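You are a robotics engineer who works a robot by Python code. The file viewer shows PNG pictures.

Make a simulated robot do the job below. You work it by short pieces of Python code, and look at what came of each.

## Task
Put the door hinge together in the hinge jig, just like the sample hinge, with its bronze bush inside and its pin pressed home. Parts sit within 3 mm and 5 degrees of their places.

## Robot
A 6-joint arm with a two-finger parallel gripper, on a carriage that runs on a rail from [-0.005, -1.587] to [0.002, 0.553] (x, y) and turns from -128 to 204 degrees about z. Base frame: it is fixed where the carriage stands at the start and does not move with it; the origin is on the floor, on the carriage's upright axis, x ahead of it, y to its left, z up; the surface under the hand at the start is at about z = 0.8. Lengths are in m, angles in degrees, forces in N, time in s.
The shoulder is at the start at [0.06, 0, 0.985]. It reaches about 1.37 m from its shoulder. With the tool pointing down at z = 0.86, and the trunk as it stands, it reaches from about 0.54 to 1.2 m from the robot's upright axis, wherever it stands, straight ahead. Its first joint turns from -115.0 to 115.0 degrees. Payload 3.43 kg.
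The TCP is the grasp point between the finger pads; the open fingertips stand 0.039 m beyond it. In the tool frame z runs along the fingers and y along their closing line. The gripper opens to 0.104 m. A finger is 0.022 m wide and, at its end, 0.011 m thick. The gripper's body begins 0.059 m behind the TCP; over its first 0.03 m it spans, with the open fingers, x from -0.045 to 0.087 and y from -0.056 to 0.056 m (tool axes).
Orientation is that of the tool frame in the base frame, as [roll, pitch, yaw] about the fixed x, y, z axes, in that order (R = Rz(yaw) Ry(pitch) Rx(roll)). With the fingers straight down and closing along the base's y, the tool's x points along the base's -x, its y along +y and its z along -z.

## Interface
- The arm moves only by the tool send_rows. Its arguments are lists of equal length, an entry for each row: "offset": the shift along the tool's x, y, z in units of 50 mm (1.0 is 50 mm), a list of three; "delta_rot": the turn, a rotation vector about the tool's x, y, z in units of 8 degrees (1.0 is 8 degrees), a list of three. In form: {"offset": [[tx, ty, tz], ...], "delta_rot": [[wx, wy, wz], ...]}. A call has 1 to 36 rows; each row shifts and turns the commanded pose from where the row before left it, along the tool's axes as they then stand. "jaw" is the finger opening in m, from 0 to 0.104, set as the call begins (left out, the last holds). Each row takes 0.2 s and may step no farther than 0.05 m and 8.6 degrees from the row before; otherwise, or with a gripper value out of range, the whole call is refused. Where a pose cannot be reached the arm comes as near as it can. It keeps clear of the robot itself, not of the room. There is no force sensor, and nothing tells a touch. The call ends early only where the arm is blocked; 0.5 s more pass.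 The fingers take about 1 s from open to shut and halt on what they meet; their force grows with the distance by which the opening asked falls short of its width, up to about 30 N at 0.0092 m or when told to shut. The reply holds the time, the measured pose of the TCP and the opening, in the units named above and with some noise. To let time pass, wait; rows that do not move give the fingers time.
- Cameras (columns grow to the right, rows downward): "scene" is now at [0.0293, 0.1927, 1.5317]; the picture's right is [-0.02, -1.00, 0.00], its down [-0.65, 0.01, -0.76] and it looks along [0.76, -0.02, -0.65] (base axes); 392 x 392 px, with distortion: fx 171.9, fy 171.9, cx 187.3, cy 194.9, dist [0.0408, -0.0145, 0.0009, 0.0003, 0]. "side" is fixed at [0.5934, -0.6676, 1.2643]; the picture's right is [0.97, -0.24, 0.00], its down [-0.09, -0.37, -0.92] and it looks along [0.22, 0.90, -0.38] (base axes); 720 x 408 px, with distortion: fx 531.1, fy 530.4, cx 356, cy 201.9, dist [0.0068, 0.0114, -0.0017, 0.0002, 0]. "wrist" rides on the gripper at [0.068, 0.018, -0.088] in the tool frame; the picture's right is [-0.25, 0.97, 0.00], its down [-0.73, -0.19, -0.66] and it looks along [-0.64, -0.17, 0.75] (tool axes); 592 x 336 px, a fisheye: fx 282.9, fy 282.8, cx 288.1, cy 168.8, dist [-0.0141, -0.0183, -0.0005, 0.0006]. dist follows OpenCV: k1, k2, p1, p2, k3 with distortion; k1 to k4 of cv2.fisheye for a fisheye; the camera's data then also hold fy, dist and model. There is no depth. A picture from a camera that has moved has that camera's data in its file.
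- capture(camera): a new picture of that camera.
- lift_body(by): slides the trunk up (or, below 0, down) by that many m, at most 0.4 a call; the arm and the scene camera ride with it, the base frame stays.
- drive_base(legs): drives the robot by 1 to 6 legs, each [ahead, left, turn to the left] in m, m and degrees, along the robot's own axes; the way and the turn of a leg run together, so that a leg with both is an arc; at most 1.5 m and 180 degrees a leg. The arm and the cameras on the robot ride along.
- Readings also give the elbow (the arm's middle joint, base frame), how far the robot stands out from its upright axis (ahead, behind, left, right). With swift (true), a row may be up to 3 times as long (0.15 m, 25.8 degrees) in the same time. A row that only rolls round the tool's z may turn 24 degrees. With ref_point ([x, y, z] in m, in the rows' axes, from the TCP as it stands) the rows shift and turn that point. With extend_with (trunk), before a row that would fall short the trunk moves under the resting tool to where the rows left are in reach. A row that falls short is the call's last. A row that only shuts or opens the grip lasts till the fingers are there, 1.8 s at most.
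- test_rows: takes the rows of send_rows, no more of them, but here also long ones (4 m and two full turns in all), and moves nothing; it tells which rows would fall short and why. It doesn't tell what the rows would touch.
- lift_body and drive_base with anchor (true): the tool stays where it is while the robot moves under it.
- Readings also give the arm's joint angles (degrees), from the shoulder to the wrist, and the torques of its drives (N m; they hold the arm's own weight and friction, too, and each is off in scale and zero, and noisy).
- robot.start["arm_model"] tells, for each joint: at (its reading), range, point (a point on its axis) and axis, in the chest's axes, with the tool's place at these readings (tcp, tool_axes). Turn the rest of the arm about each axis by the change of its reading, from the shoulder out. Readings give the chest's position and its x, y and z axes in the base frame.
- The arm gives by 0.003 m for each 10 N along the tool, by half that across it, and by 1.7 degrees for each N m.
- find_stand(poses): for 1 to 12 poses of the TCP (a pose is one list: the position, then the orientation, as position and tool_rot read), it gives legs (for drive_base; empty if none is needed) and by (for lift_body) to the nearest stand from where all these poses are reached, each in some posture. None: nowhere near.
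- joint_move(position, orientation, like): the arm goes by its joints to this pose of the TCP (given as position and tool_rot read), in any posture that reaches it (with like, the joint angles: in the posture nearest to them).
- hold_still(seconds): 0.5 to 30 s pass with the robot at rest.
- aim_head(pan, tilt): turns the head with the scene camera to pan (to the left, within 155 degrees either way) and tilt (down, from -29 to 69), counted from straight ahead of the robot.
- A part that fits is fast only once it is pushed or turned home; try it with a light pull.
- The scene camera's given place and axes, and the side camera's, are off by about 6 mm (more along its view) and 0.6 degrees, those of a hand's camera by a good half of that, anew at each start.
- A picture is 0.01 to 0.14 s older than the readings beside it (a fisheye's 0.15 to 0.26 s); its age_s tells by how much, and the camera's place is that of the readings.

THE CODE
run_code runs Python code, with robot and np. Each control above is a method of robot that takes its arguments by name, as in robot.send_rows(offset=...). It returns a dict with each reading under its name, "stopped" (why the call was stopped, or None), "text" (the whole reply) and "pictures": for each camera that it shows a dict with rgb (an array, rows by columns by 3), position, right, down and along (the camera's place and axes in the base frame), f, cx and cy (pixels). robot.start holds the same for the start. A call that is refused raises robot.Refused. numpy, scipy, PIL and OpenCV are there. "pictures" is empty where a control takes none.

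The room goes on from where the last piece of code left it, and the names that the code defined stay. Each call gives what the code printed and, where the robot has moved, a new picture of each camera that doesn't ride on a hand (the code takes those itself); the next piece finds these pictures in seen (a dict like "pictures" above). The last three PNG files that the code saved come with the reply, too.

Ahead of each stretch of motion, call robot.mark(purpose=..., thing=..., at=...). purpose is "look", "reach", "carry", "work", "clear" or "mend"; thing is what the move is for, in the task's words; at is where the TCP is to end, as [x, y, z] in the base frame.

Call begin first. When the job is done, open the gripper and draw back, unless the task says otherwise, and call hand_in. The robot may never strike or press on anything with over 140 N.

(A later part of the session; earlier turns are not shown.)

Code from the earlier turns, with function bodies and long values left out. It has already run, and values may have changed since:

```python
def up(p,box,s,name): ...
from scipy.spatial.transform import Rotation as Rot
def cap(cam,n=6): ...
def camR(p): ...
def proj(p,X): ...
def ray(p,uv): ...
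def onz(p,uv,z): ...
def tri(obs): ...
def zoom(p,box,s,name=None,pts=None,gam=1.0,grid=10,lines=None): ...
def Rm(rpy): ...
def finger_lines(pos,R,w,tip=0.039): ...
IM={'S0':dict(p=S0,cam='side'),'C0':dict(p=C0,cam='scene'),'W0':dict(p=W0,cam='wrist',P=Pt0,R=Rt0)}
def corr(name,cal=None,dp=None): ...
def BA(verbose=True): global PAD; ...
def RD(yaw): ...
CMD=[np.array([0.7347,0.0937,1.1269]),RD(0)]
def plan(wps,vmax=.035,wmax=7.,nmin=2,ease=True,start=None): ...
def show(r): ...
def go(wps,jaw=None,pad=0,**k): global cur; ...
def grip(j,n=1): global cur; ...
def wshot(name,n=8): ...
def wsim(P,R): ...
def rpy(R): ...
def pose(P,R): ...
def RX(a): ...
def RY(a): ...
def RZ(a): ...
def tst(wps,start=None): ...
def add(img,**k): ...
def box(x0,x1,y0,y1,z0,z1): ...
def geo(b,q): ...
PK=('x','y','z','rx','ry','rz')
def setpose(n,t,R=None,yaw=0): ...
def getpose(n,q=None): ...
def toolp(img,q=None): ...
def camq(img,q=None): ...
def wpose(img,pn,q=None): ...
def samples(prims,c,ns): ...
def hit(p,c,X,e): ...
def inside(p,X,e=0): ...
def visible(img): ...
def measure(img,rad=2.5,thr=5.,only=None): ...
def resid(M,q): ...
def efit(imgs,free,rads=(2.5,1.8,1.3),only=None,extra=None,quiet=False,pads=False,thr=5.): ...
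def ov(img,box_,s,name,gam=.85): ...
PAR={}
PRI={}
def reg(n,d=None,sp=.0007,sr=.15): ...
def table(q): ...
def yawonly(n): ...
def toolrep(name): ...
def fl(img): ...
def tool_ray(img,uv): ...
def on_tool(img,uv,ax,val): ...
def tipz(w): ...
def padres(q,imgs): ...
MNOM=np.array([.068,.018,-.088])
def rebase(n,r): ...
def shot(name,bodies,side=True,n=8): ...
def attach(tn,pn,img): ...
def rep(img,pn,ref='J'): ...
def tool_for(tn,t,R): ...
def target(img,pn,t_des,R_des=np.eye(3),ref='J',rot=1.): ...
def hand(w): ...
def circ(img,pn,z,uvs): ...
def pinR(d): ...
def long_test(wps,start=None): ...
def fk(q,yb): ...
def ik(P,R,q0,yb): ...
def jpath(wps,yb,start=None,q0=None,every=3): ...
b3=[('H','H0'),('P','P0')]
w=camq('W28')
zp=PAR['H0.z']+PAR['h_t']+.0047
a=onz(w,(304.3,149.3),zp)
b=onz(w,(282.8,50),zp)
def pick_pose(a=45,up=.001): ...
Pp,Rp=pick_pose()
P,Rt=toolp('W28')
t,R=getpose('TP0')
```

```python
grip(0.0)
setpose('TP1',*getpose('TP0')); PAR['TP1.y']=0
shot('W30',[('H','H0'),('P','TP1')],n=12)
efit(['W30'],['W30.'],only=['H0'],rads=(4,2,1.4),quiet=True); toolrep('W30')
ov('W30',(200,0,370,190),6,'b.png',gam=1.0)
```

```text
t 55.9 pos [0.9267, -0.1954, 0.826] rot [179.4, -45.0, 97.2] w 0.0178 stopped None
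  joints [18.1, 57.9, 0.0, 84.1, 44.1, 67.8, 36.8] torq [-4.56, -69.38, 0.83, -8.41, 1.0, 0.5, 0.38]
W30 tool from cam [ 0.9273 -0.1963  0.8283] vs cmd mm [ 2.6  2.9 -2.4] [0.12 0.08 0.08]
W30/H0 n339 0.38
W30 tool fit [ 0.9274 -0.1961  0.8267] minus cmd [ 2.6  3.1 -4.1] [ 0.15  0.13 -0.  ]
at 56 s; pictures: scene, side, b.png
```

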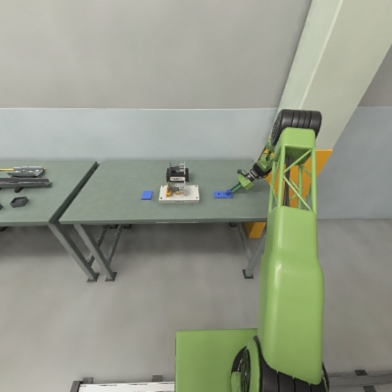

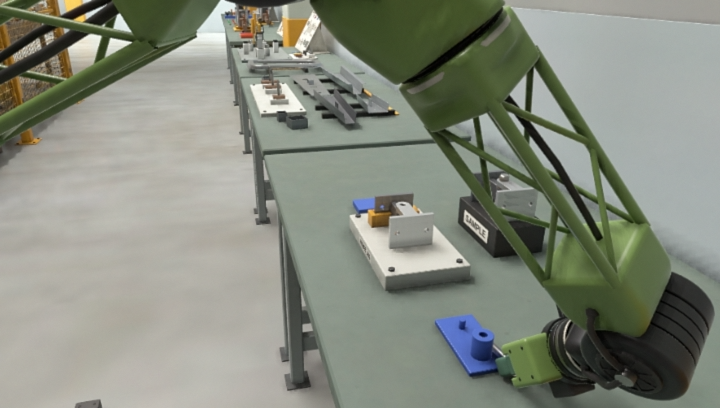

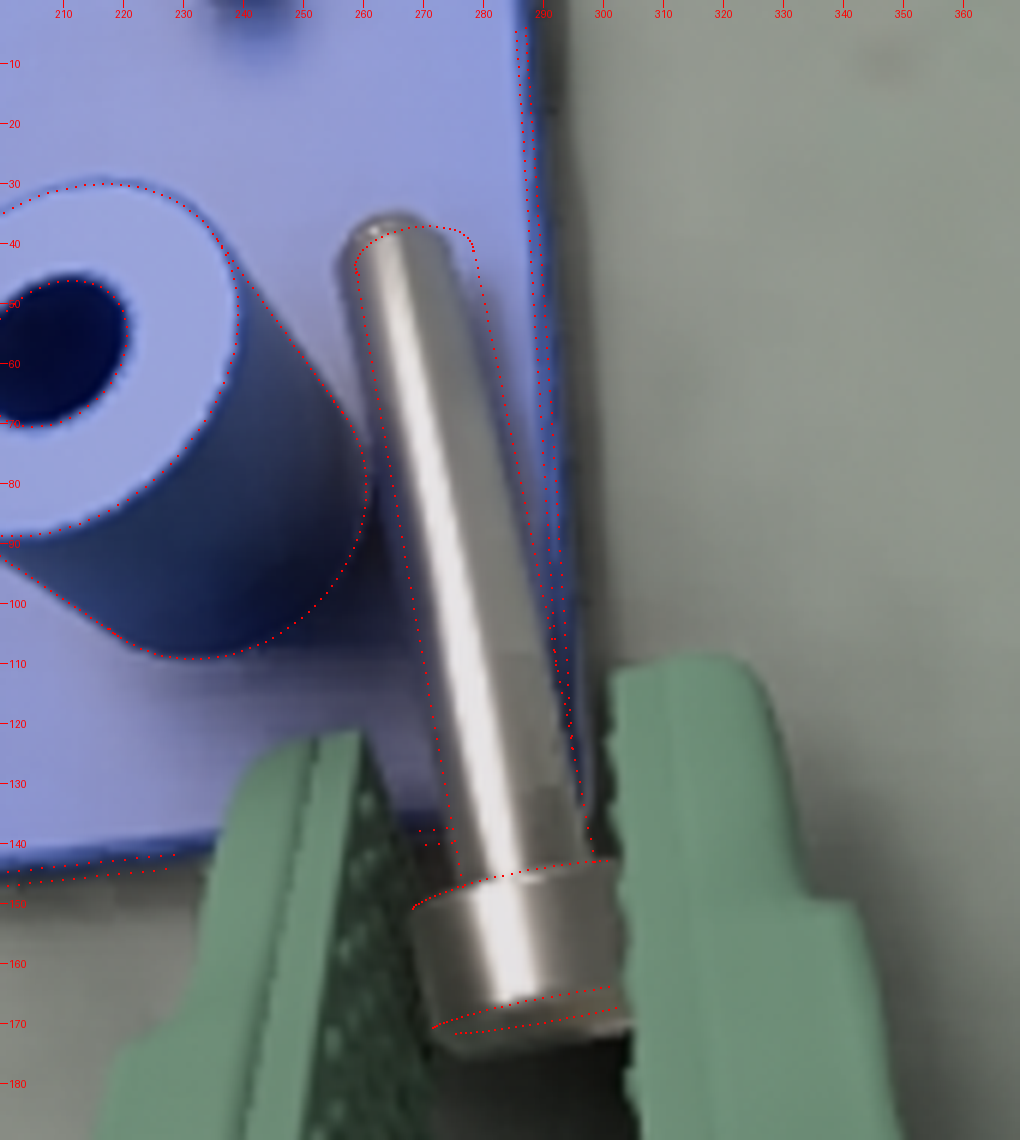

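```python
PAR.update(p_R=.009,p_o=.0049,p_f=.00875)
t,R=getpose('TP1'); o,_=tool_ray('W30',(285,160)); setpose('TP1',o+(t-o)*.983,R)
PRI['p_h']=(.063,.002); PAR['p_h']=.0625
efit(['W30'],['TP1.x','TP1.y','TP1.z','TP1.rx','TP1.ry','TP1.rz'],only=['TP1'],rads=(4,2,1.4),thr=4,extra=lambda q:[(getpose('TP1',q)[1][2,2]-R[2,2])/.006,(q['TP1.y'])/.0002,(q['TP1.x']*.7-q['TP1.z']*.7-PAR['TP1.x']*.7+PAR['TP1.z']*.7)/.0006])
t,R=getpose('TP1'); print(t*1e3,-R[:,2])
def along(img,pn,uv):
    t,R=wpose(img,pn); c=camq(img); r=ray(c,uv); s=np.linalg.lstsq(np.c_[-R[:,2],-r],c['position']-t,rcond=None)[0]; return s[0]
print('apex',along('W30','TP1',(265,35.5)),'shoulder',along('W30','TP1',(265.6,43.5)),'top',along('W30','TP1',(290.5,171.5)))
AZ=55
def Rlean(az,roll): return RZ(az)@RY(-45)@RD(0)@RZ(roll)
print(np.degrees(Rot.from_matrix(Rlean(96.7,180).T@CMD[1]).magnitude()))
tl,Rl=getpose('L1'); hole=tl+Rl@[0,-.0002,PAR['l_z3']]; print('hole',hole)
Ri=Rlean(AZ,0); tip=t-R[:,2]*.067; Pi=hole+[0,0,.012]-Ri@tip; print(Pi)
c=CMD[0].copy()
wps=[(c+[.002,0,.03],CMD[1]),(c+[.002,.02,.085],Rlean(95,168)),(np.array([.915,-.06,.965]),Rlean(82,115)),(np.array([.90,.07,.995]),Rlean(66,45)),(Pi+[-.003,-.012,.016],Rlean(AZ+1,4)),(Pi,Ri)]
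jpath(wps,-.0614); print(long_test(wps+[(Pi-[0,0,.06],Ri)]))
off,rot,Q,RR=plan(wps)
print(np.array([np.r_[(q+r.apply(tip))[1:],(q+r.apply(MNOM))[1:]] for q,r in zip(Q,RR)][::3]).round(3))
ov('W30',(240,20,330,190),6,'b.png',gam=1.0)
```

```text
W30/TP1 n162 0.32
TP1.x -7.87(0.24), TP1.y 0.25(0.10), TP1.z 9.86(0.39), TP1.rx 1.37(4.03), TP1.ry 0.45(0.32), TP1.rz -0.64(4.05)
[-7.8668272   0.25421763  9.85747137] [ 0.71003566 -0.03106776  0.70348004]
apex 0.0672667198292391 shoulder 0.062422403173449326 top -0.0015980563438296547
0.3803427991293974
hole [0.90011649 0.17987333 0.88793408]
[0.89160916 0.17090944 0.96830861]
rows 25 end [  -8.   39.  109.   95.   31. -133.] min [  -8.   38.   84.   43.   31. -133.] max [ 18.  58. 109.  95.  70.  37.] maxstep [ 2.  2.  2.  5.  2. 10.]
every row is in reach
[[-0.132  0.818 -0.211  0.941]
 [-0.119  0.893 -0.198  1.017]
 [-0.072  0.924 -0.148  1.053]
 [-0.018  0.934 -0.095  1.06 ]
 [ 0.023  0.937 -0.053  1.058]
 [ 0.057  0.938 -0.02   1.05 ]
 [ 0.094  0.935  0.011  1.035]
 [ 0.134  0.926  0.048  1.017]
 [ 0.176  0.908  0.087  0.991]]
at 56 s; pictures: scene, side, b.png
```

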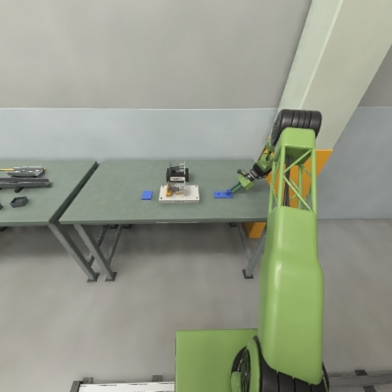

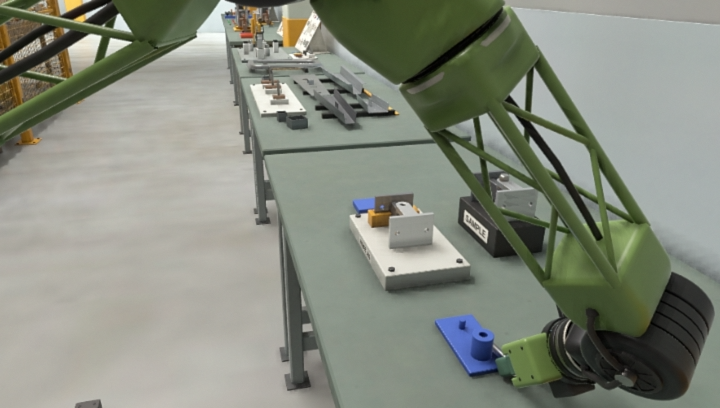

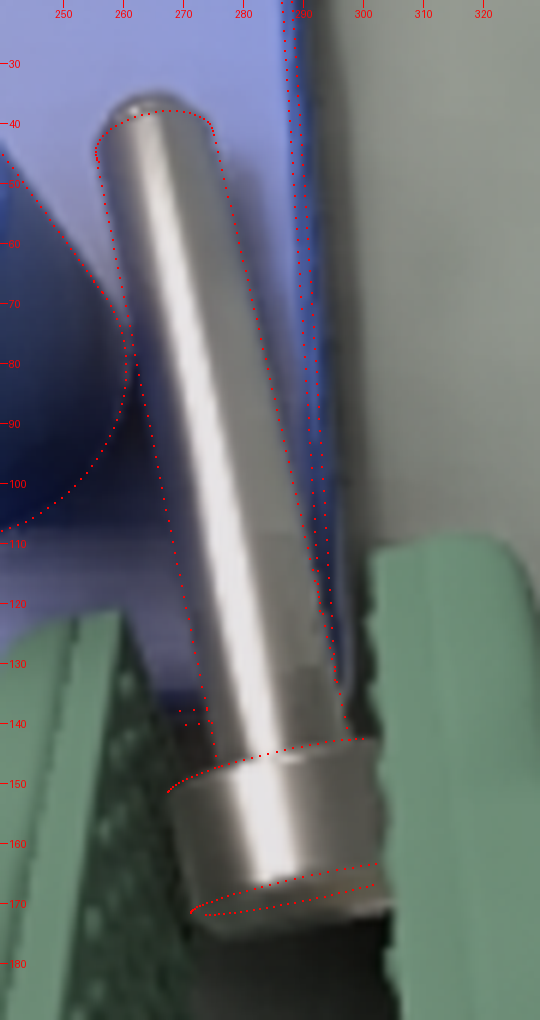

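```python
robot.mark(purpose='carry',thing='hinge pin',at=(Pi-[0,0,.055]).round(4).tolist())
BIAS=np.array([.0015,.0015,-.003])
wps[-1]=(Pi-BIAS,Ri); wps[-2]=(wps[-2][0]-BIAS,wps[-2][1])
go(wps,vmax=.03,pad=2)
setpose('TP2',*getpose('TP1'))
b4=[('jig','J'),('D','D1'),('B','B1'),('L','L1')]
shot('W31',b4+[('P','TP2')],n=12)
ov('W31',(0,0,592,336),2,'a.png'); ov('W31',(200,0,370,190),6,'b.png',gam=1.0); ov('S31',(360,140,460,260),9,'c.png')
```

```text
t 61.7 pos [0.8931, 0.1721, 0.9666] rot [179.7, 44.9, -125.5] w 0.0178 stopped None
  joints [-8.2, 39.6, 0.0, 109.0, 94.8, 31.1, -132.3] torq [-4.1, -56.59, -0.35, -9.69, 0.7, 0.58, 0.42]
  rows 28 err mm [ 3.   2.7 -4.7] deg [ 0.04  0.23 -0.29]
W31 tool from cam [0.8926 0.1717 0.9689] vs cmd mm [ 2.5  2.3 -2.4] [ 0.09  0.17 -0.25]
at 62 s; pictures: scene, side, a.png, b.png, c.png
```

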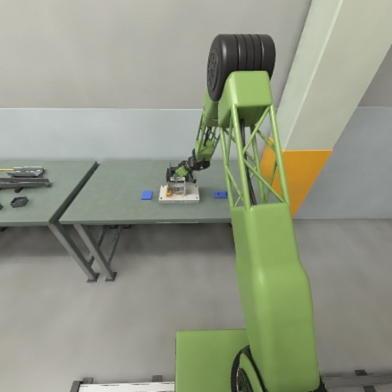

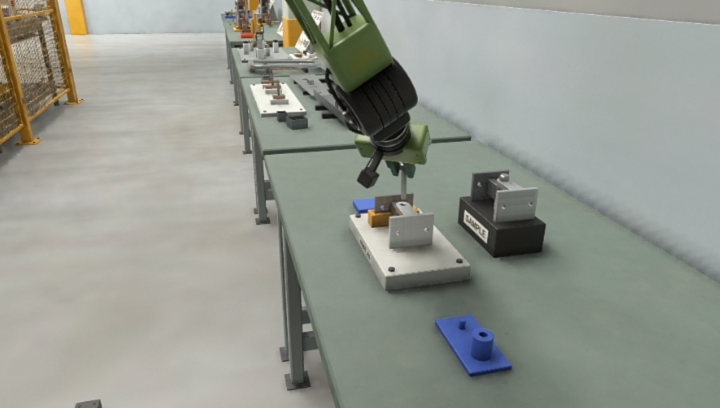

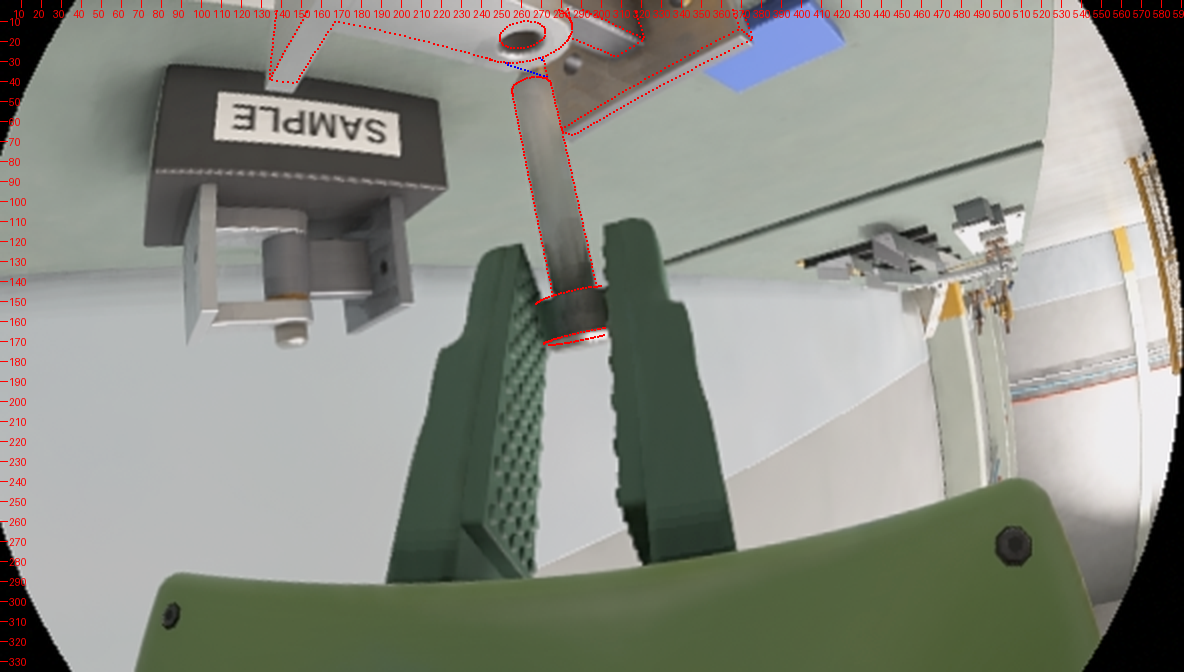

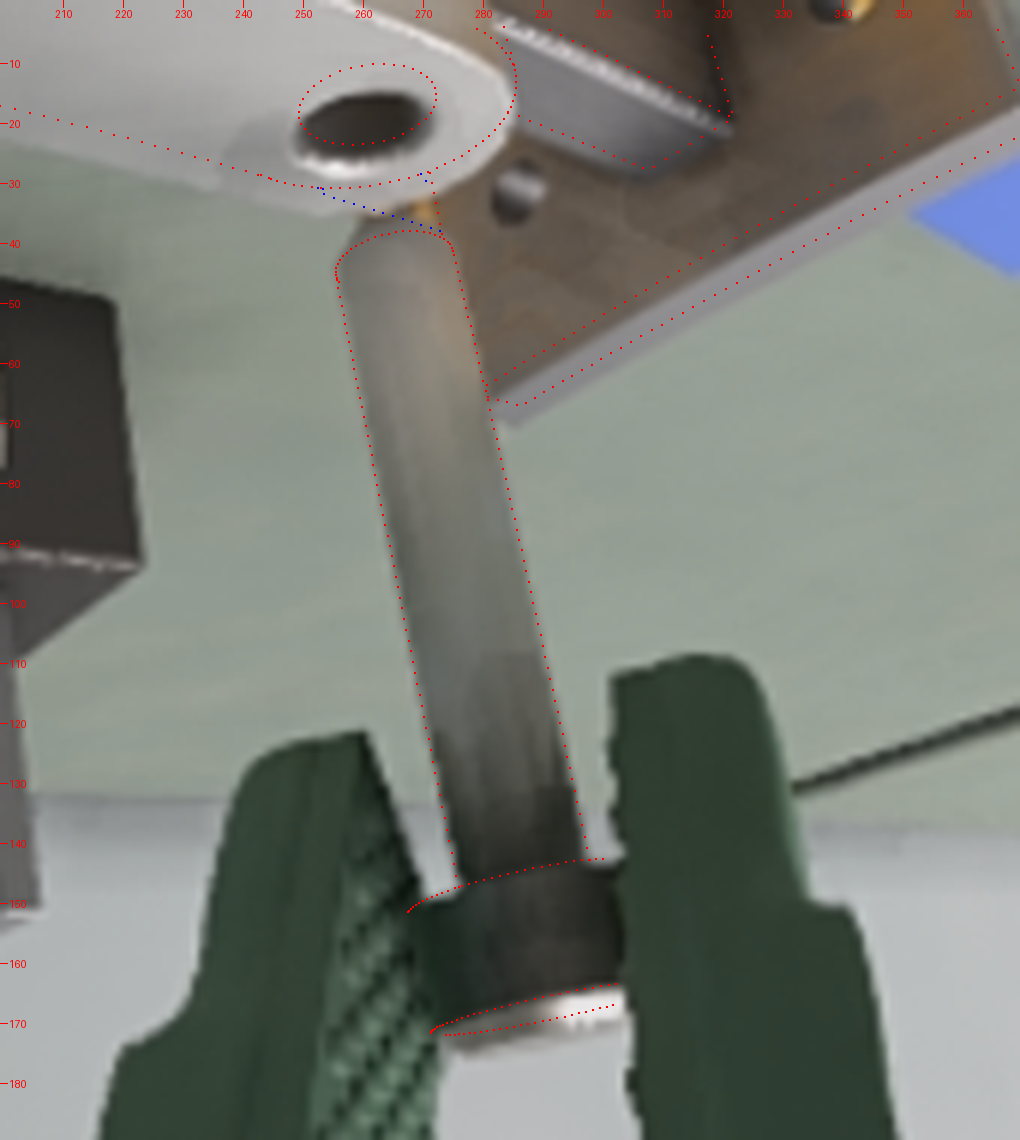

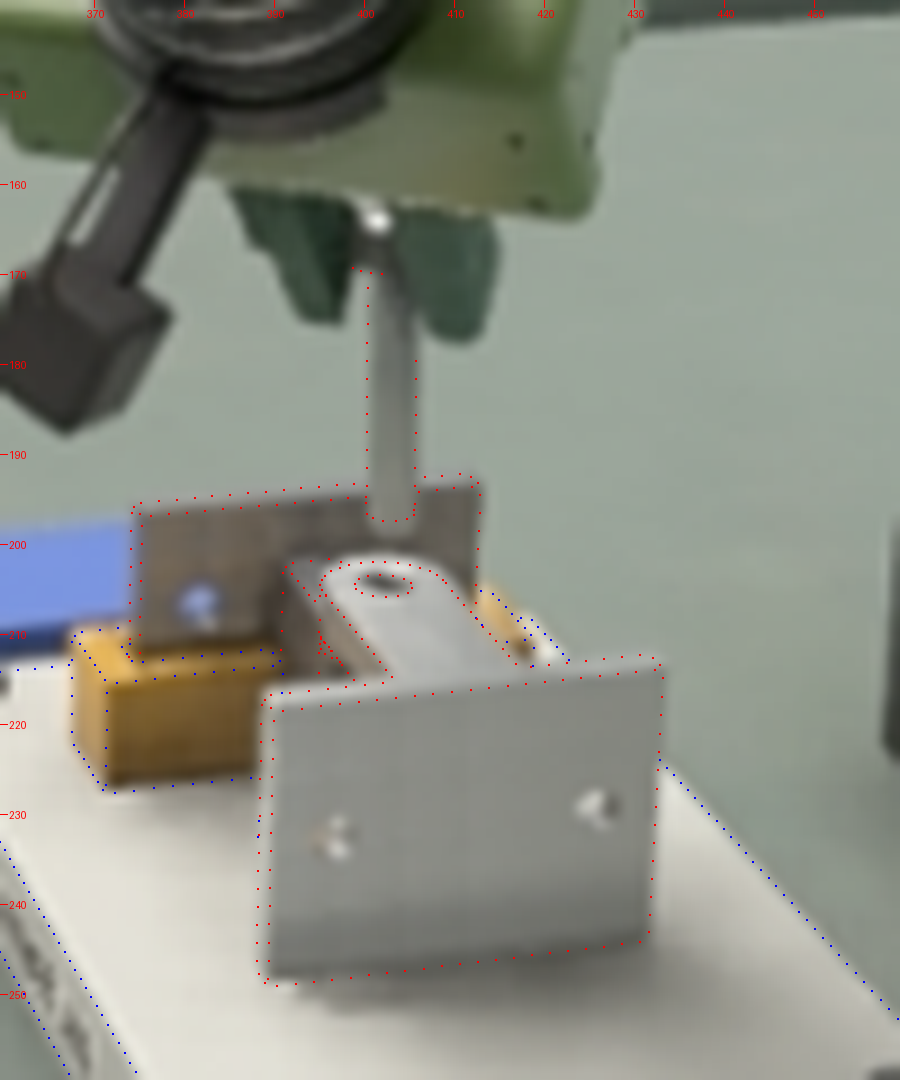

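```python
PAR['l_r']=.0068
IM['W31']['bodies']=b4+[('P','TP2'),('K','K0')]
PAR['W31.z']=-.002
efit(['W31'],['W31.'],only=['L1','D1','K0'],rads=(3,2,1.4)); toolrep('W31')
def piprep(img,pn):
    t,R=wpose(img,pn); tl,Rl=getpose('L1'); hole=tl+Rl@[0,-.0002,PAR['l_z3']]
    tip=t-R[:,2]*.0655; print('tip-hole',((tip-hole)*1e3).round(2),'axis tilt (deg, x,y of up)',np.degrees(R[:2,2]).round(2)); return tip-hole,R[:,2]
piprep('W31','TP2')
ov('W31',(120,0,430,100),4,'b.png',gam=1.0); ov('S31',(385,160,420,215),18,'c.png')
zoom(IM['W31']['p'],(85,85,215,180),9,'a.png',gam=1.0)
```

```text
W31/D1 n145 0.18 | W31/L1 n157 0.28 | W31/K0 n88 0.16
W31.x -0.03(0.17), W31.y 0.09(0.11), W31.z -3.20(0.11), W31.rx 0.54(0.05), W31.ry 0.12(0.08), W31.rz 0.15(0.05)
W31 tool fit [0.8934 0.1724 0.9642] minus cmd [ 3.3  3.  -7.1] [ 0.61  0.32 -0.12]
tip-hole [1.38 2.27 9.47] axis tilt (deg, x,y of up) [-0.98  0.63]
at 62 s; pictures: b.png, c.png, a.png
```

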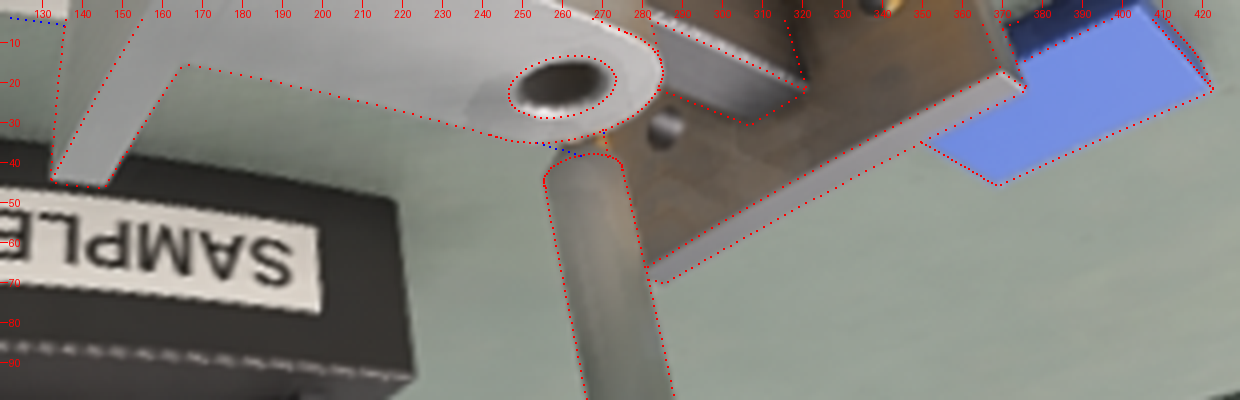

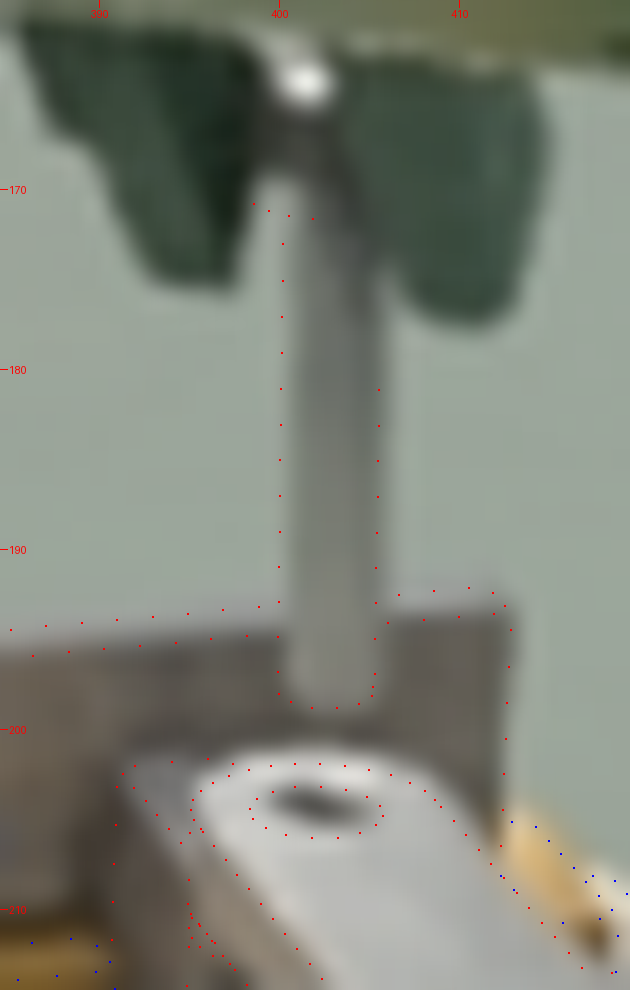

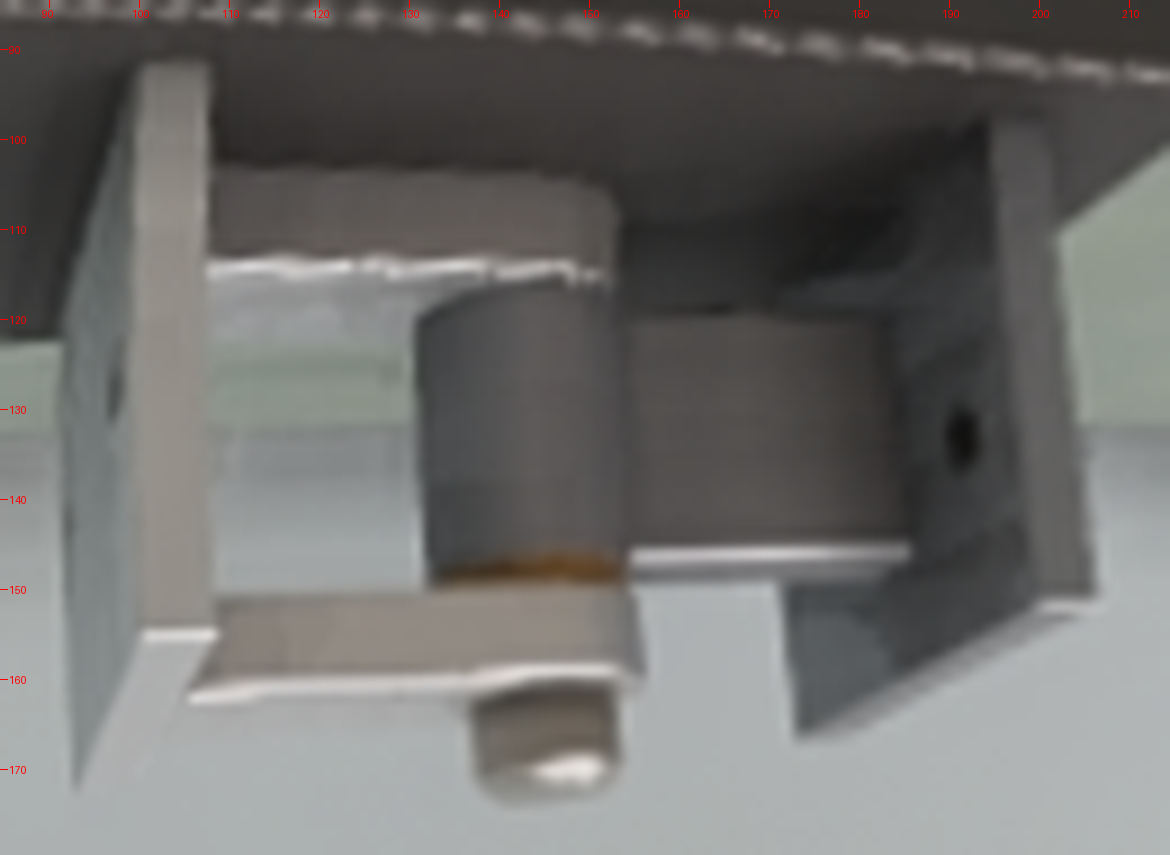

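```python
def pin_cmd(img,pn,dtip,up):
    t,R=wpose(img,pn); tip=t-R[:,2]*.0655; P,Rt=toolp(img); up=np.array(up,float); up/=np.linalg.norm(up)
    dR=Rot.align_vectors([[0,0,1.]],[up])[0].as_matrix()
    return CMD[0]+(tip+np.array(dtip)+dR@(P-tip))-P,dR@CMD[1]
go([pin_cmd('W31','TP2',[-.0016,-.0021,-.008],[np.radians(-1.1),np.radians(.85),1])],vmax=.005,pad=2)
shot('W32',b4+[('P','TP2'),('K','K0')],n=16)
PAR['W32.z']=-.002
efit(['W32'],['W32.'],only=['L1','D1','K0'],rads=(3,2,1.4)); toolrep('W32'); piprep('W32','TP2')
ov('W32',(235,5,305,75),14,'b.png',gam=1.0); zoom(IM['W32']['p'],(235,5,305,75),14,'a.png'); ov('S32',(385,165,420,220),18,'c.png')
```

```text
t 63.0 pos [0.8931, 0.1692, 0.9599] rot [178.2, 44.7, -126.5] w 0.0178 stopped None
  joints [-7.8, 40.0, 0.0, 109.0, 94.1, 31.7, -131.3] torq [-5.82, -56.0, 0.62, -9.19, 0.64, 0.57, 0.47]
  rows 6 err mm [ 3.3  2.9 -3.4] deg [-0.35  0.11 -0.23]
W32 tool from cam [0.8924 0.1679 0.9612] vs cmd mm [ 2.6  1.6 -2.1] [-0.2   0.12 -0.24]
W32/D1 n159 0.25 | W32/L1 n195 0.30 | W32/K0 n98 0.14
W32.x -0.63(0.14), W32.y 0.07(0.09), W32.z -2.38(0.10), W32.rx 0.54(0.04), W32.ry 0.17(0.08), W32.rz 0.09(0.05)
W32 tool fit [0.8926 0.1691 0.9579] minus cmd [ 2.8  2.7 -5.4] [ 0.26  0.29 -0.14]
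tip-hole [-0.6  -0.54  3.06] axis tilt (deg, x,y of up) [0.08 0.13]
at 63 s; pictures: scene, side, b.png, a.png, c.png
```

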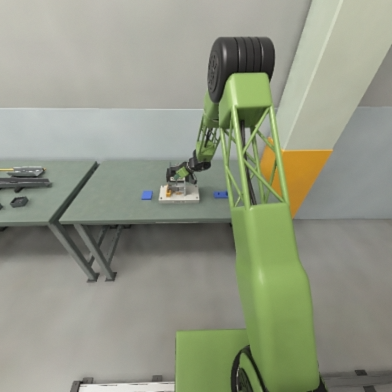

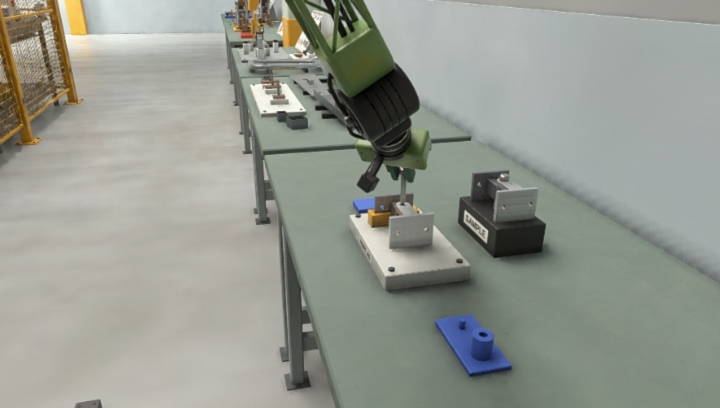

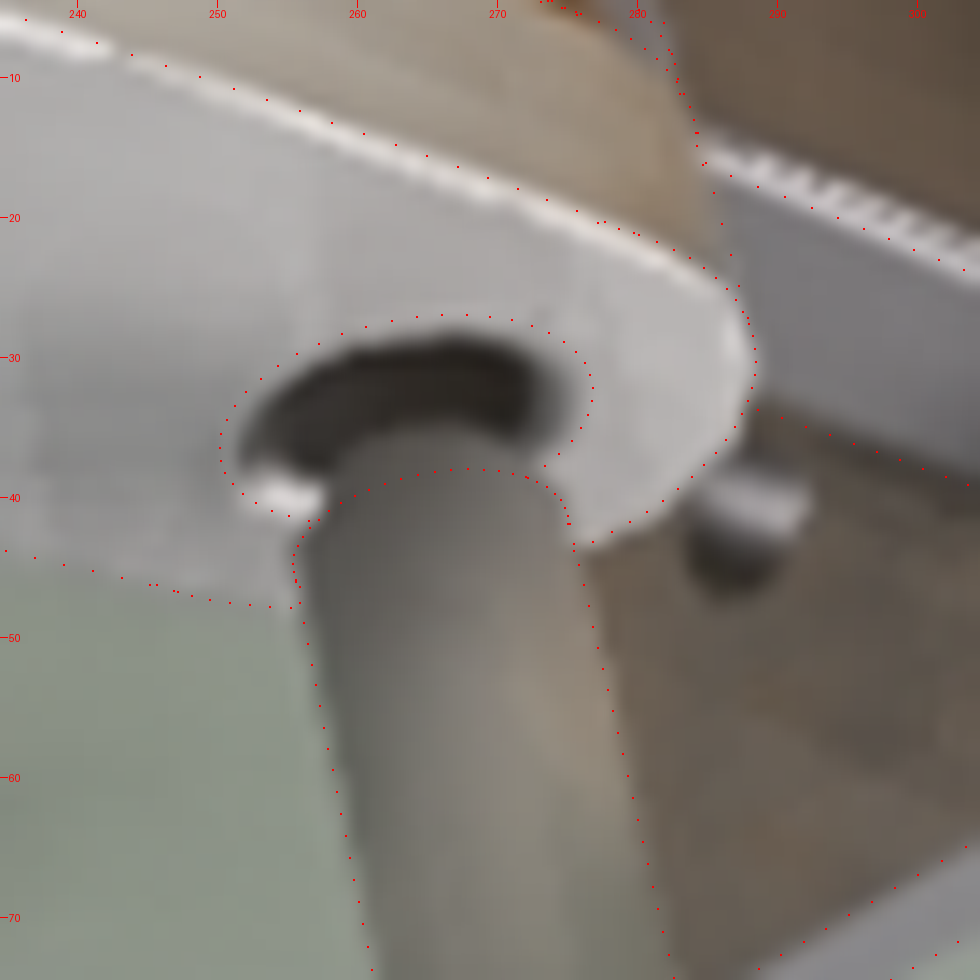

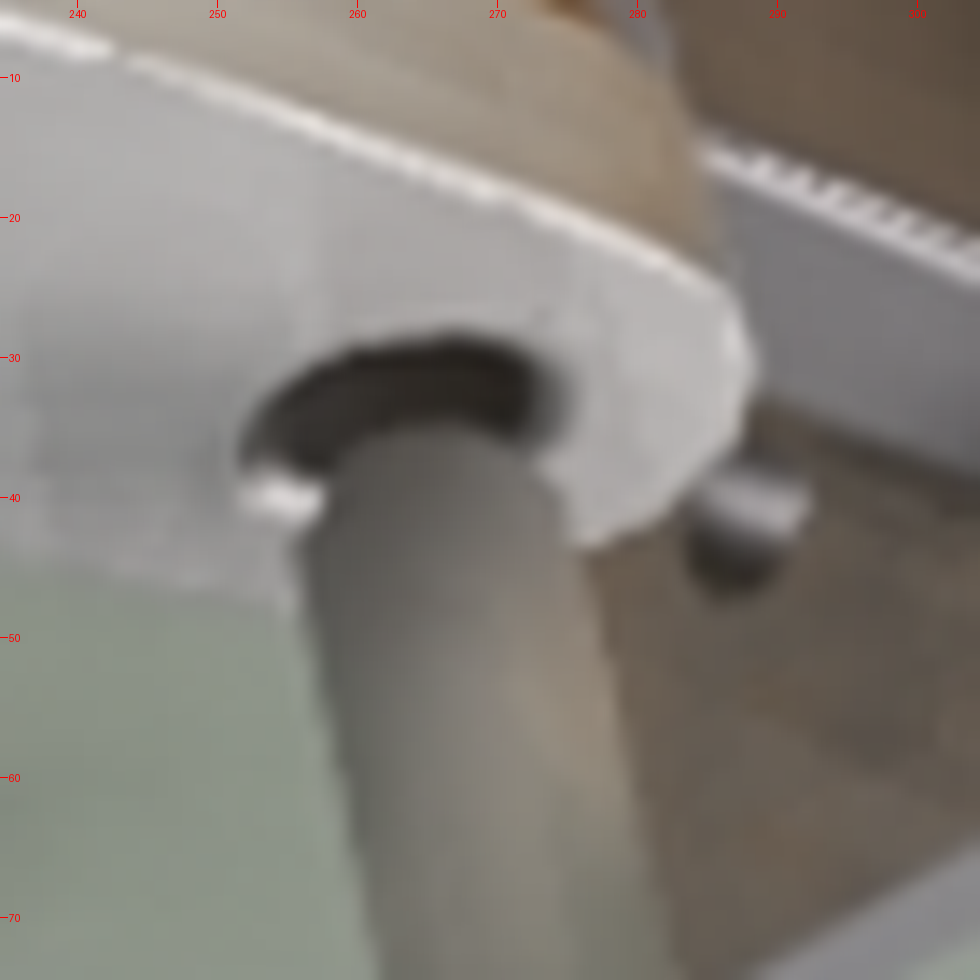

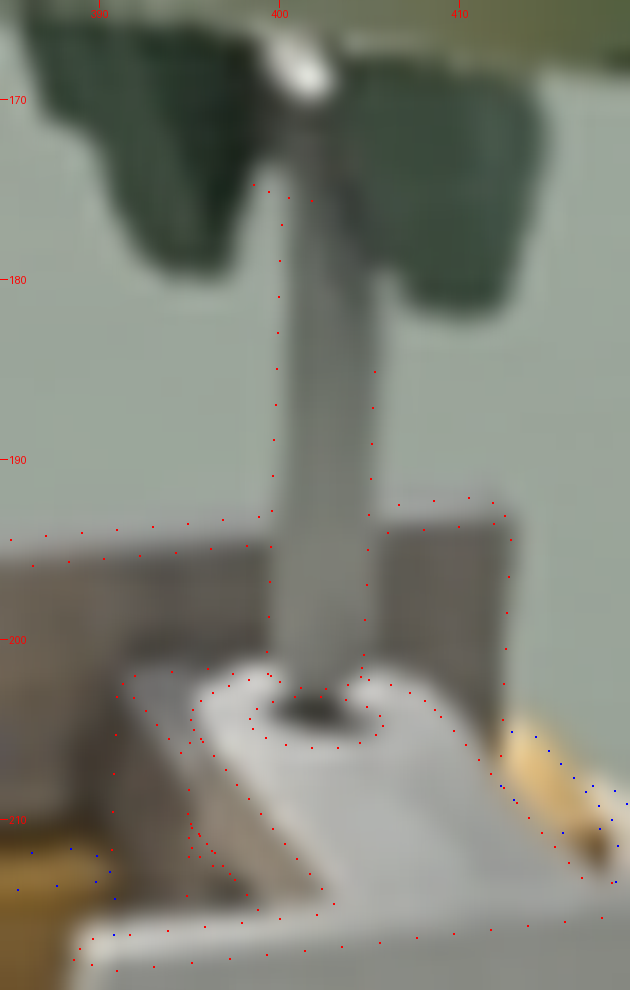

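```python
robot.mark(purpose='work',thing='hinge pin',at=[.893,.1695,.913])
go([(CMD[0]+[.0002,.0002,-.010],CMD[1])],vmax=.004,pad=2)
shot('W33',b4+[('P','TP2'),('K','K0')],n=12)
for k in PK: PAR['W33.'+k]=PAR['W32.'+k]
efit(['W33'],['W33.'],only=['L1','D1','K0'],rads=(3,2,1.4)); toolrep('W33'); piprep('W33','TP2')
ov('W33',(215,5,335,180),6,'b.png',gam=1.0); ov('S33',(385,165,420,220),18,'c.png')
```

```text
t 64.5 pos [0.8917, 0.1686, 0.9497] rot [178.2, 44.8, -126.5] w 0.0178 stopped None
  joints [-7.8, 40.8, 0.0, 109.4, 95.9, 31.9, -133.5] torq [-5.63, -55.51, 0.6, -7.97, 1.17, 0.45, 0.03]
  rows 7 err mm [ 1.7  2.1 -3.6] deg [-0.27  0.05 -0.23]
W33 tool from cam [0.891  0.1674 0.9521] vs cmd mm [ 1.   0.9 -1.2] [-0.3   0.07 -0.19]
W33/D1 n189 0.20 | W33/L1 n247 0.37 | W33/K0 n100 0.20
W33.x 0.62(0.12), W33.y 0.29(0.08), W33.z -2.98(0.08), W33.rx 0.60(0.04), W33.ry 0.10(0.07), W33.rz 0.05(0.05)
W33 tool fit [0.8925 0.1687 0.9476] minus cmd [ 2.5  2.2 -5.7] [ 0.31  0.16 -0.16]
tip-hole [-0.57 -0.79 -7.2 ] axis tilt (deg, x,y of up) [-0.04  0.08]
at 65 s; pictures: scene, side, b.png, c.png
```

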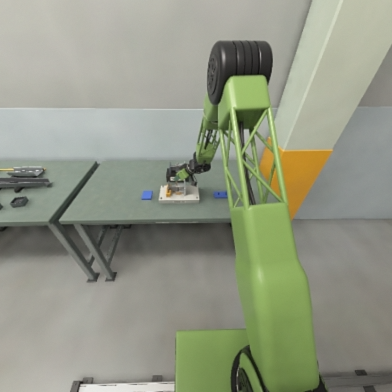

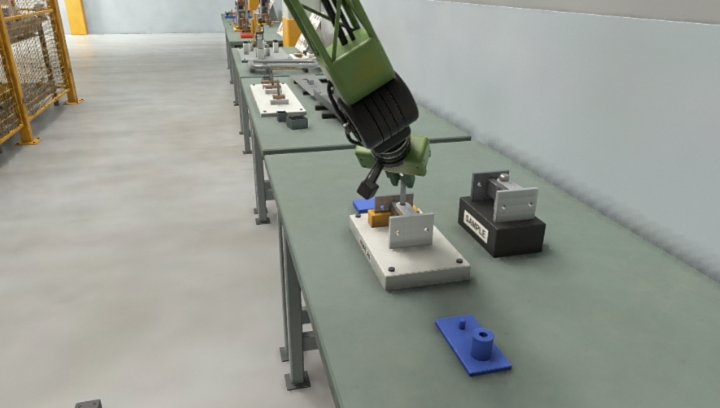

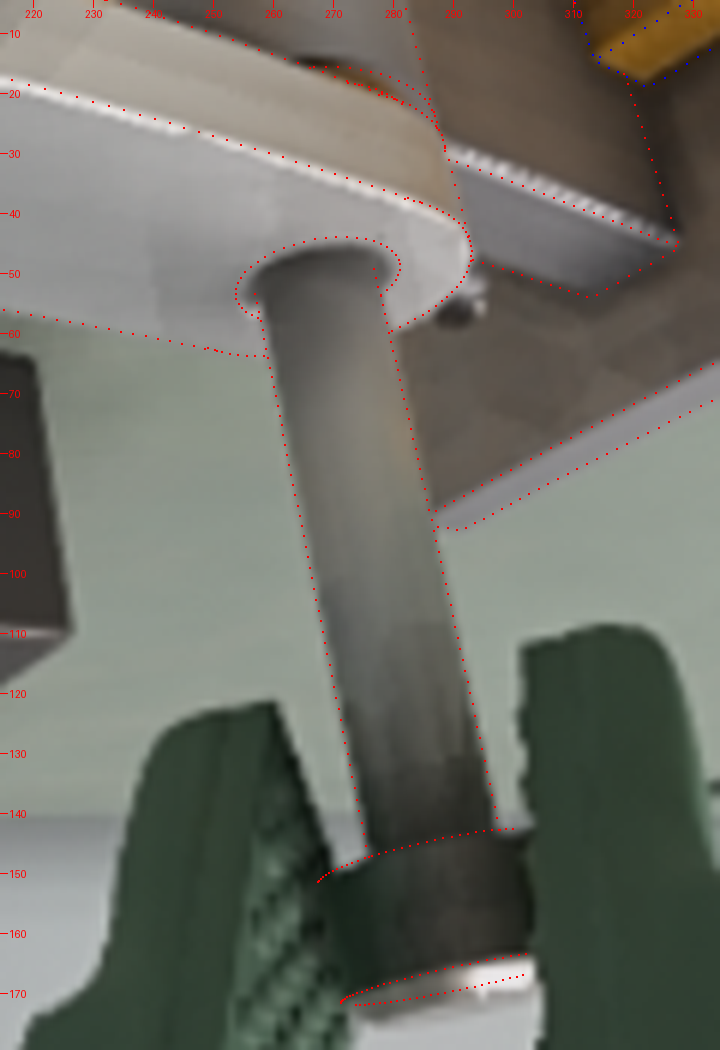

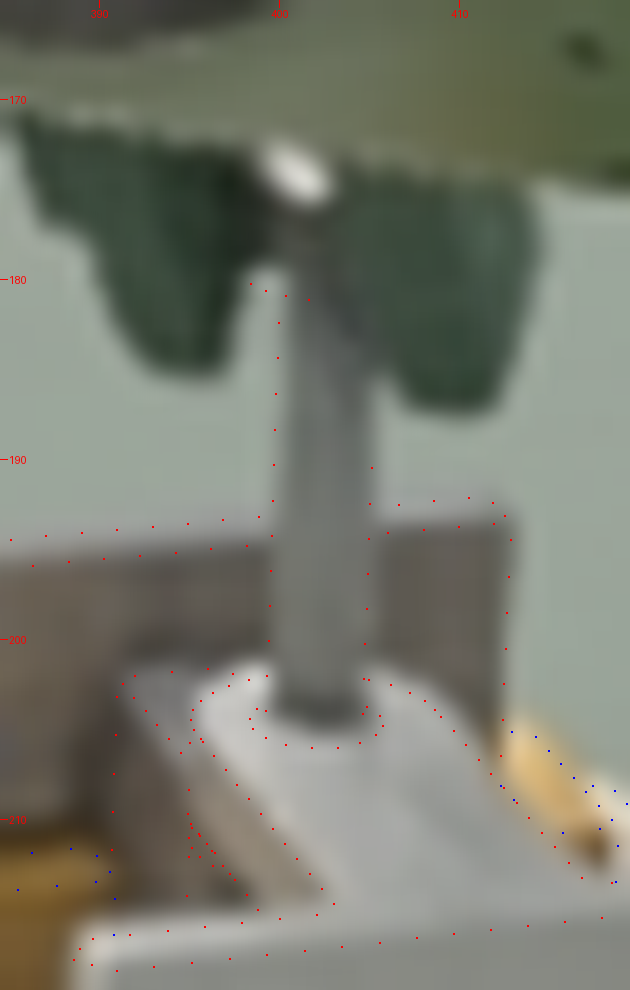

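```python
go([(CMD[0]+[.0002,.0002,-.013],CMD[1])],vmax=.004,pad=2)
shot('W34',b4+[('P','TP2'),('K','K0')],n=10)
for k in PK: PAR['W34.'+k]=PAR['W33.'+k]
efit(['W34'],['W34.'],only=['L1','D1','K0'],rads=(3,2,1.4),quiet=True); toolrep('W34'); piprep('W34','TP2')
ov('W34',(215,5,335,180),6,'b.png',gam=1.0)
```

```text
t 66.2 pos [0.8914, 0.1687, 0.937] rot [177.8, 44.9, -126.7] w 0.0178 stopped None
  joints [-7.7, 41.7, 0.0, 109.5, 97.6, 32.3, -135.3] torq [-5.49, -57.43, 0.26, -8.85, 0.62, 0.61, 0.39]
  rows 8 err mm [ 1.2  2.  -3.3] deg [-0.02  0.22 -0.14]
W34 tool from cam [0.8934 0.168  0.9376] vs cmd mm [ 3.2  1.3 -2.7] [ 0.01  0.12 -0.36]
W34/D1 n225 0.21 | W34/L1 n282 0.45 | W34/K0 n88 0.40
W34 tool fit [0.8932 0.169  0.9352] minus cmd [ 3.1  2.2 -5.1] [ 0.45  0.24 -0.16]
tip-hole [  0.07  -0.42 -19.61] axis tilt (deg, x,y of up) [ 0.03 -0.06]
at 66 s; pictures: scene, side, b.png
```

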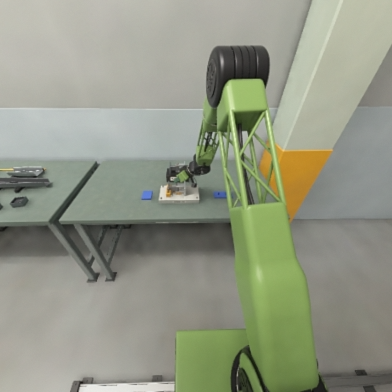

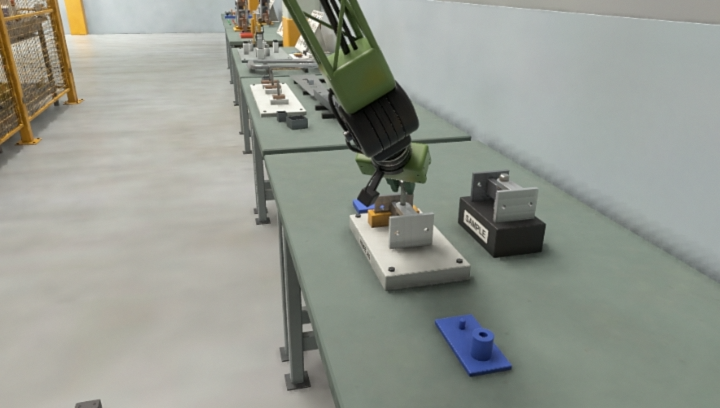

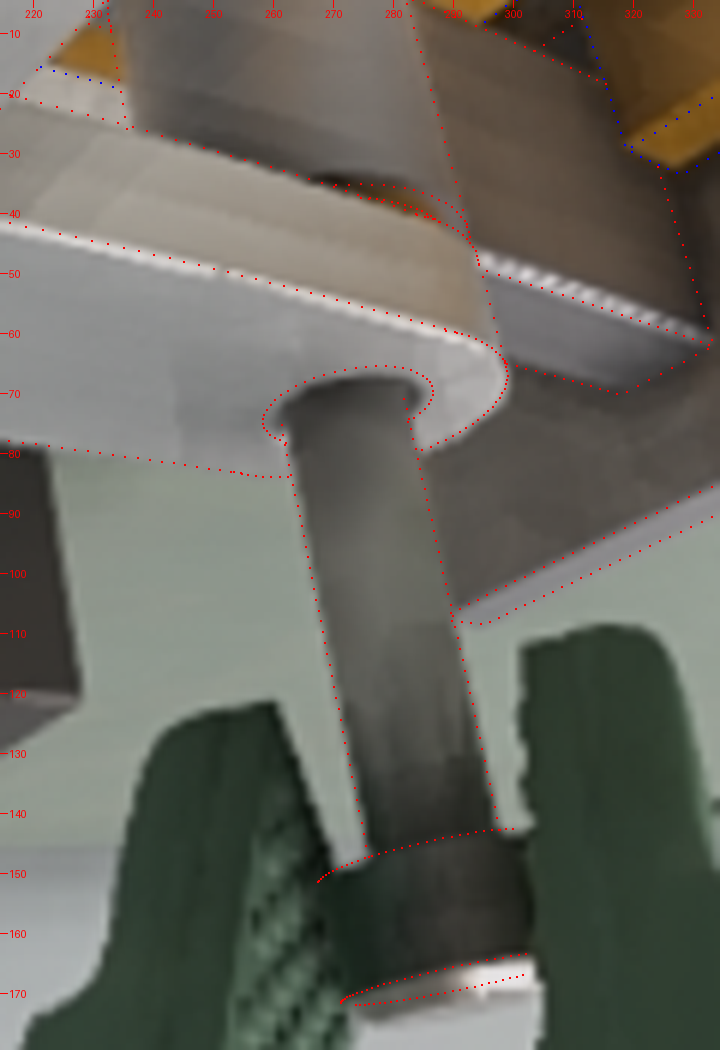

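```python
go([(CMD[0]+[0,.0001,-.020],CMD[1])],vmax=.006,pad=2)
shot('W35',b4+[('P','TP2'),('K','K0')],n=10)
for k in PK: PAR['W35.'+k]=PAR['W34.'+k]
efit(['W35'],['W35.'],only=['J','L1','D1','K0'],rads=(3,2,1.4),quiet=True); toolrep('W35'); piprep('W35','TP2')
ov('W35',(180,5,380,185),5,'b.png',gam=1.0)
```

```text
t 67.9 pos [0.8924, 0.1694, 0.9231] rot [178.1, 45.5, -126.5] w 0.0178 stopped None
  joints [-7.6, 42.7, 0.0, 109.9, 100.6, 32.9, -138.8] torq [-7.07, -42.57, 0.14, -0.43, -0.37, -1.46, 0.38]
  rows 8 err mm [2.2 2.6 2.8] deg [ 0.34 -0.31 -0.16]
W35 tool from cam [0.8922 0.1676 0.9257] vs cmd mm [2.  0.7 5.4] [ 0.46 -0.39 -0.16]
W35/J n221 0.47 | W35/D1 n197 0.42 | W35/L1 n353 0.37 | W35/K0 n81 0.23
W35 tool fit [0.8926 0.1687 0.9229] minus cmd [2.4 1.9 2.6] [ 0.85 -0.67 -0.16]
tip-hole [  0.45  -0.24 -31.67] axis tilt (deg, x,y of up) [-0.88 -0.46]
at 68 s; pictures: scene, side, b.png
```

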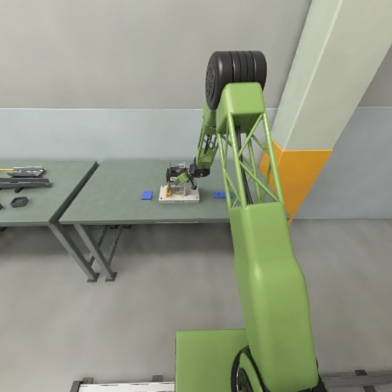

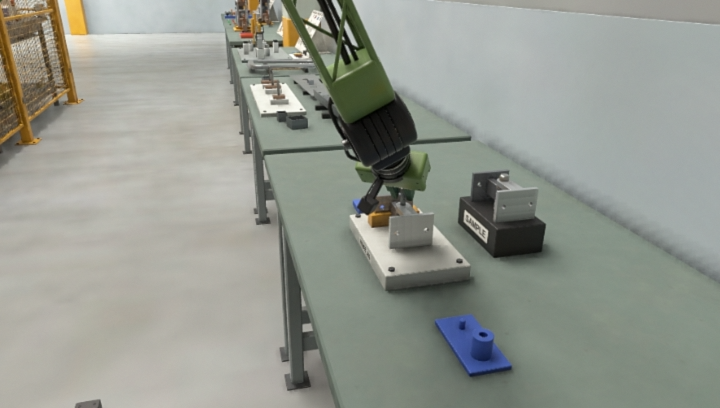

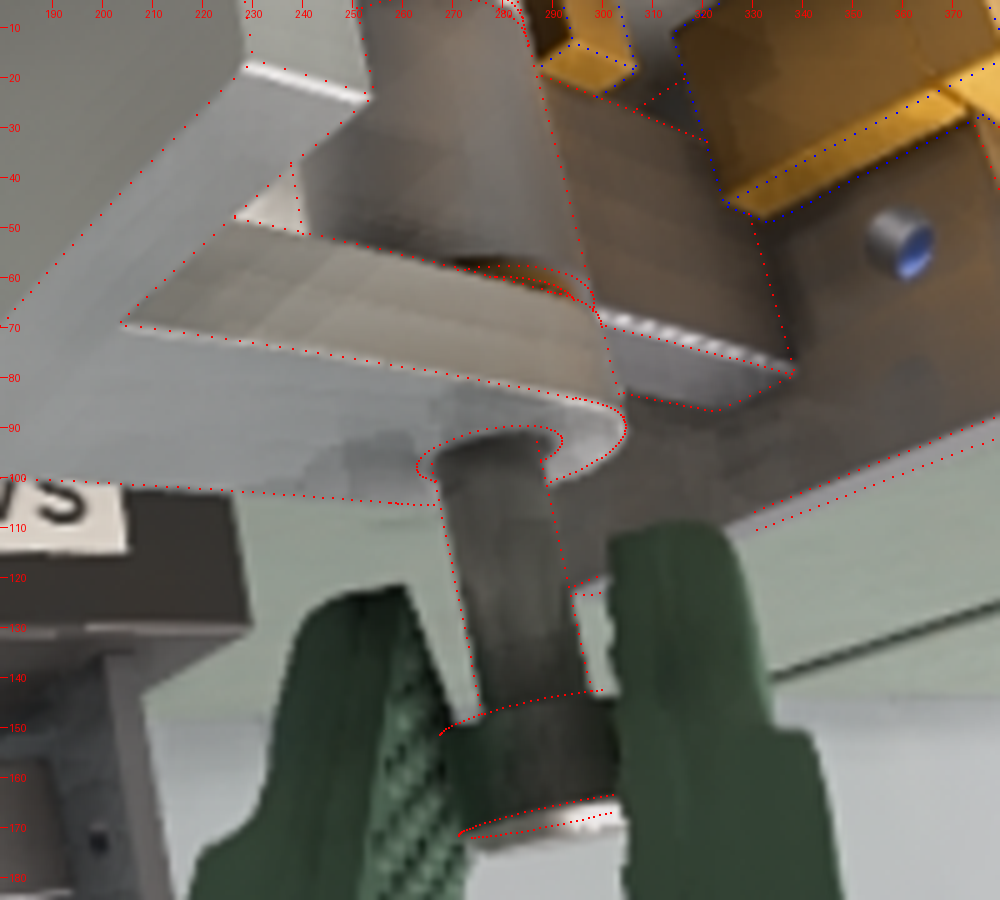

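```python
robot.mark(purpose='clear',thing='hinge pin',at=[.8925,.169,.925])
go([(CMD[0]+[0,0,.0065],CMD[1])],nmin=2,ease=False)
grip(.03,3)
shot('W36',b4+[('K','K0')],n=12)
for k in PK: PAR['W36.'+k]=PAR['W34.'+k]
efit(['W36'],['W36.'],only=['J','L1','D1','K0'],rads=(3,2,1.4),quiet=True); toolrep('W36')
ov('W36',(180,5,380,185),5,'b.png',gam=1.0)
```

```text
t 68.5 pos [0.8928, 0.1696, 0.9232] rot [177.8, 45.3, -126.7] w 0.0178 stopped None
  joints [-7.7, 42.6, 0.0, 109.8, 99.8, 32.7, -137.9] torq [-6.03, -55.06, -0.15, -6.95, 0.53, 0.09, 0.35]
  rows 2 err mm [ 2.6  2.8 -3.6] deg [ 0.3  -0.02 -0.14]
t 69.5 pos [0.8939, 0.1696, 0.9241] rot [178.2, 44.9, -126.4] w 0.0295 stopped None
  joints [-7.8, 42.6, 0.0, 109.7, 99.7, 32.1, -137.9] torq [-5.67, -56.31, -0.54, -7.54, 0.7, 0.44, 0.32]
W36 tool from cam [0.8935 0.1686 0.9247] vs cmd mm [ 3.3  1.8 -2.1] [-0.25 -0.08 -0.3 ]
W36/J n239 0.47 | W36/D1 n204 0.45 | W36/L1 n344 0.36 | W36/K0 n80 0.20
W36 tool fit [0.8931 0.1693 0.9215] minus cmd [ 2.9  2.5 -5.3] [ 0.15 -0.32 -0.18]
at 70 s; pictures: scene, side, b.png
```

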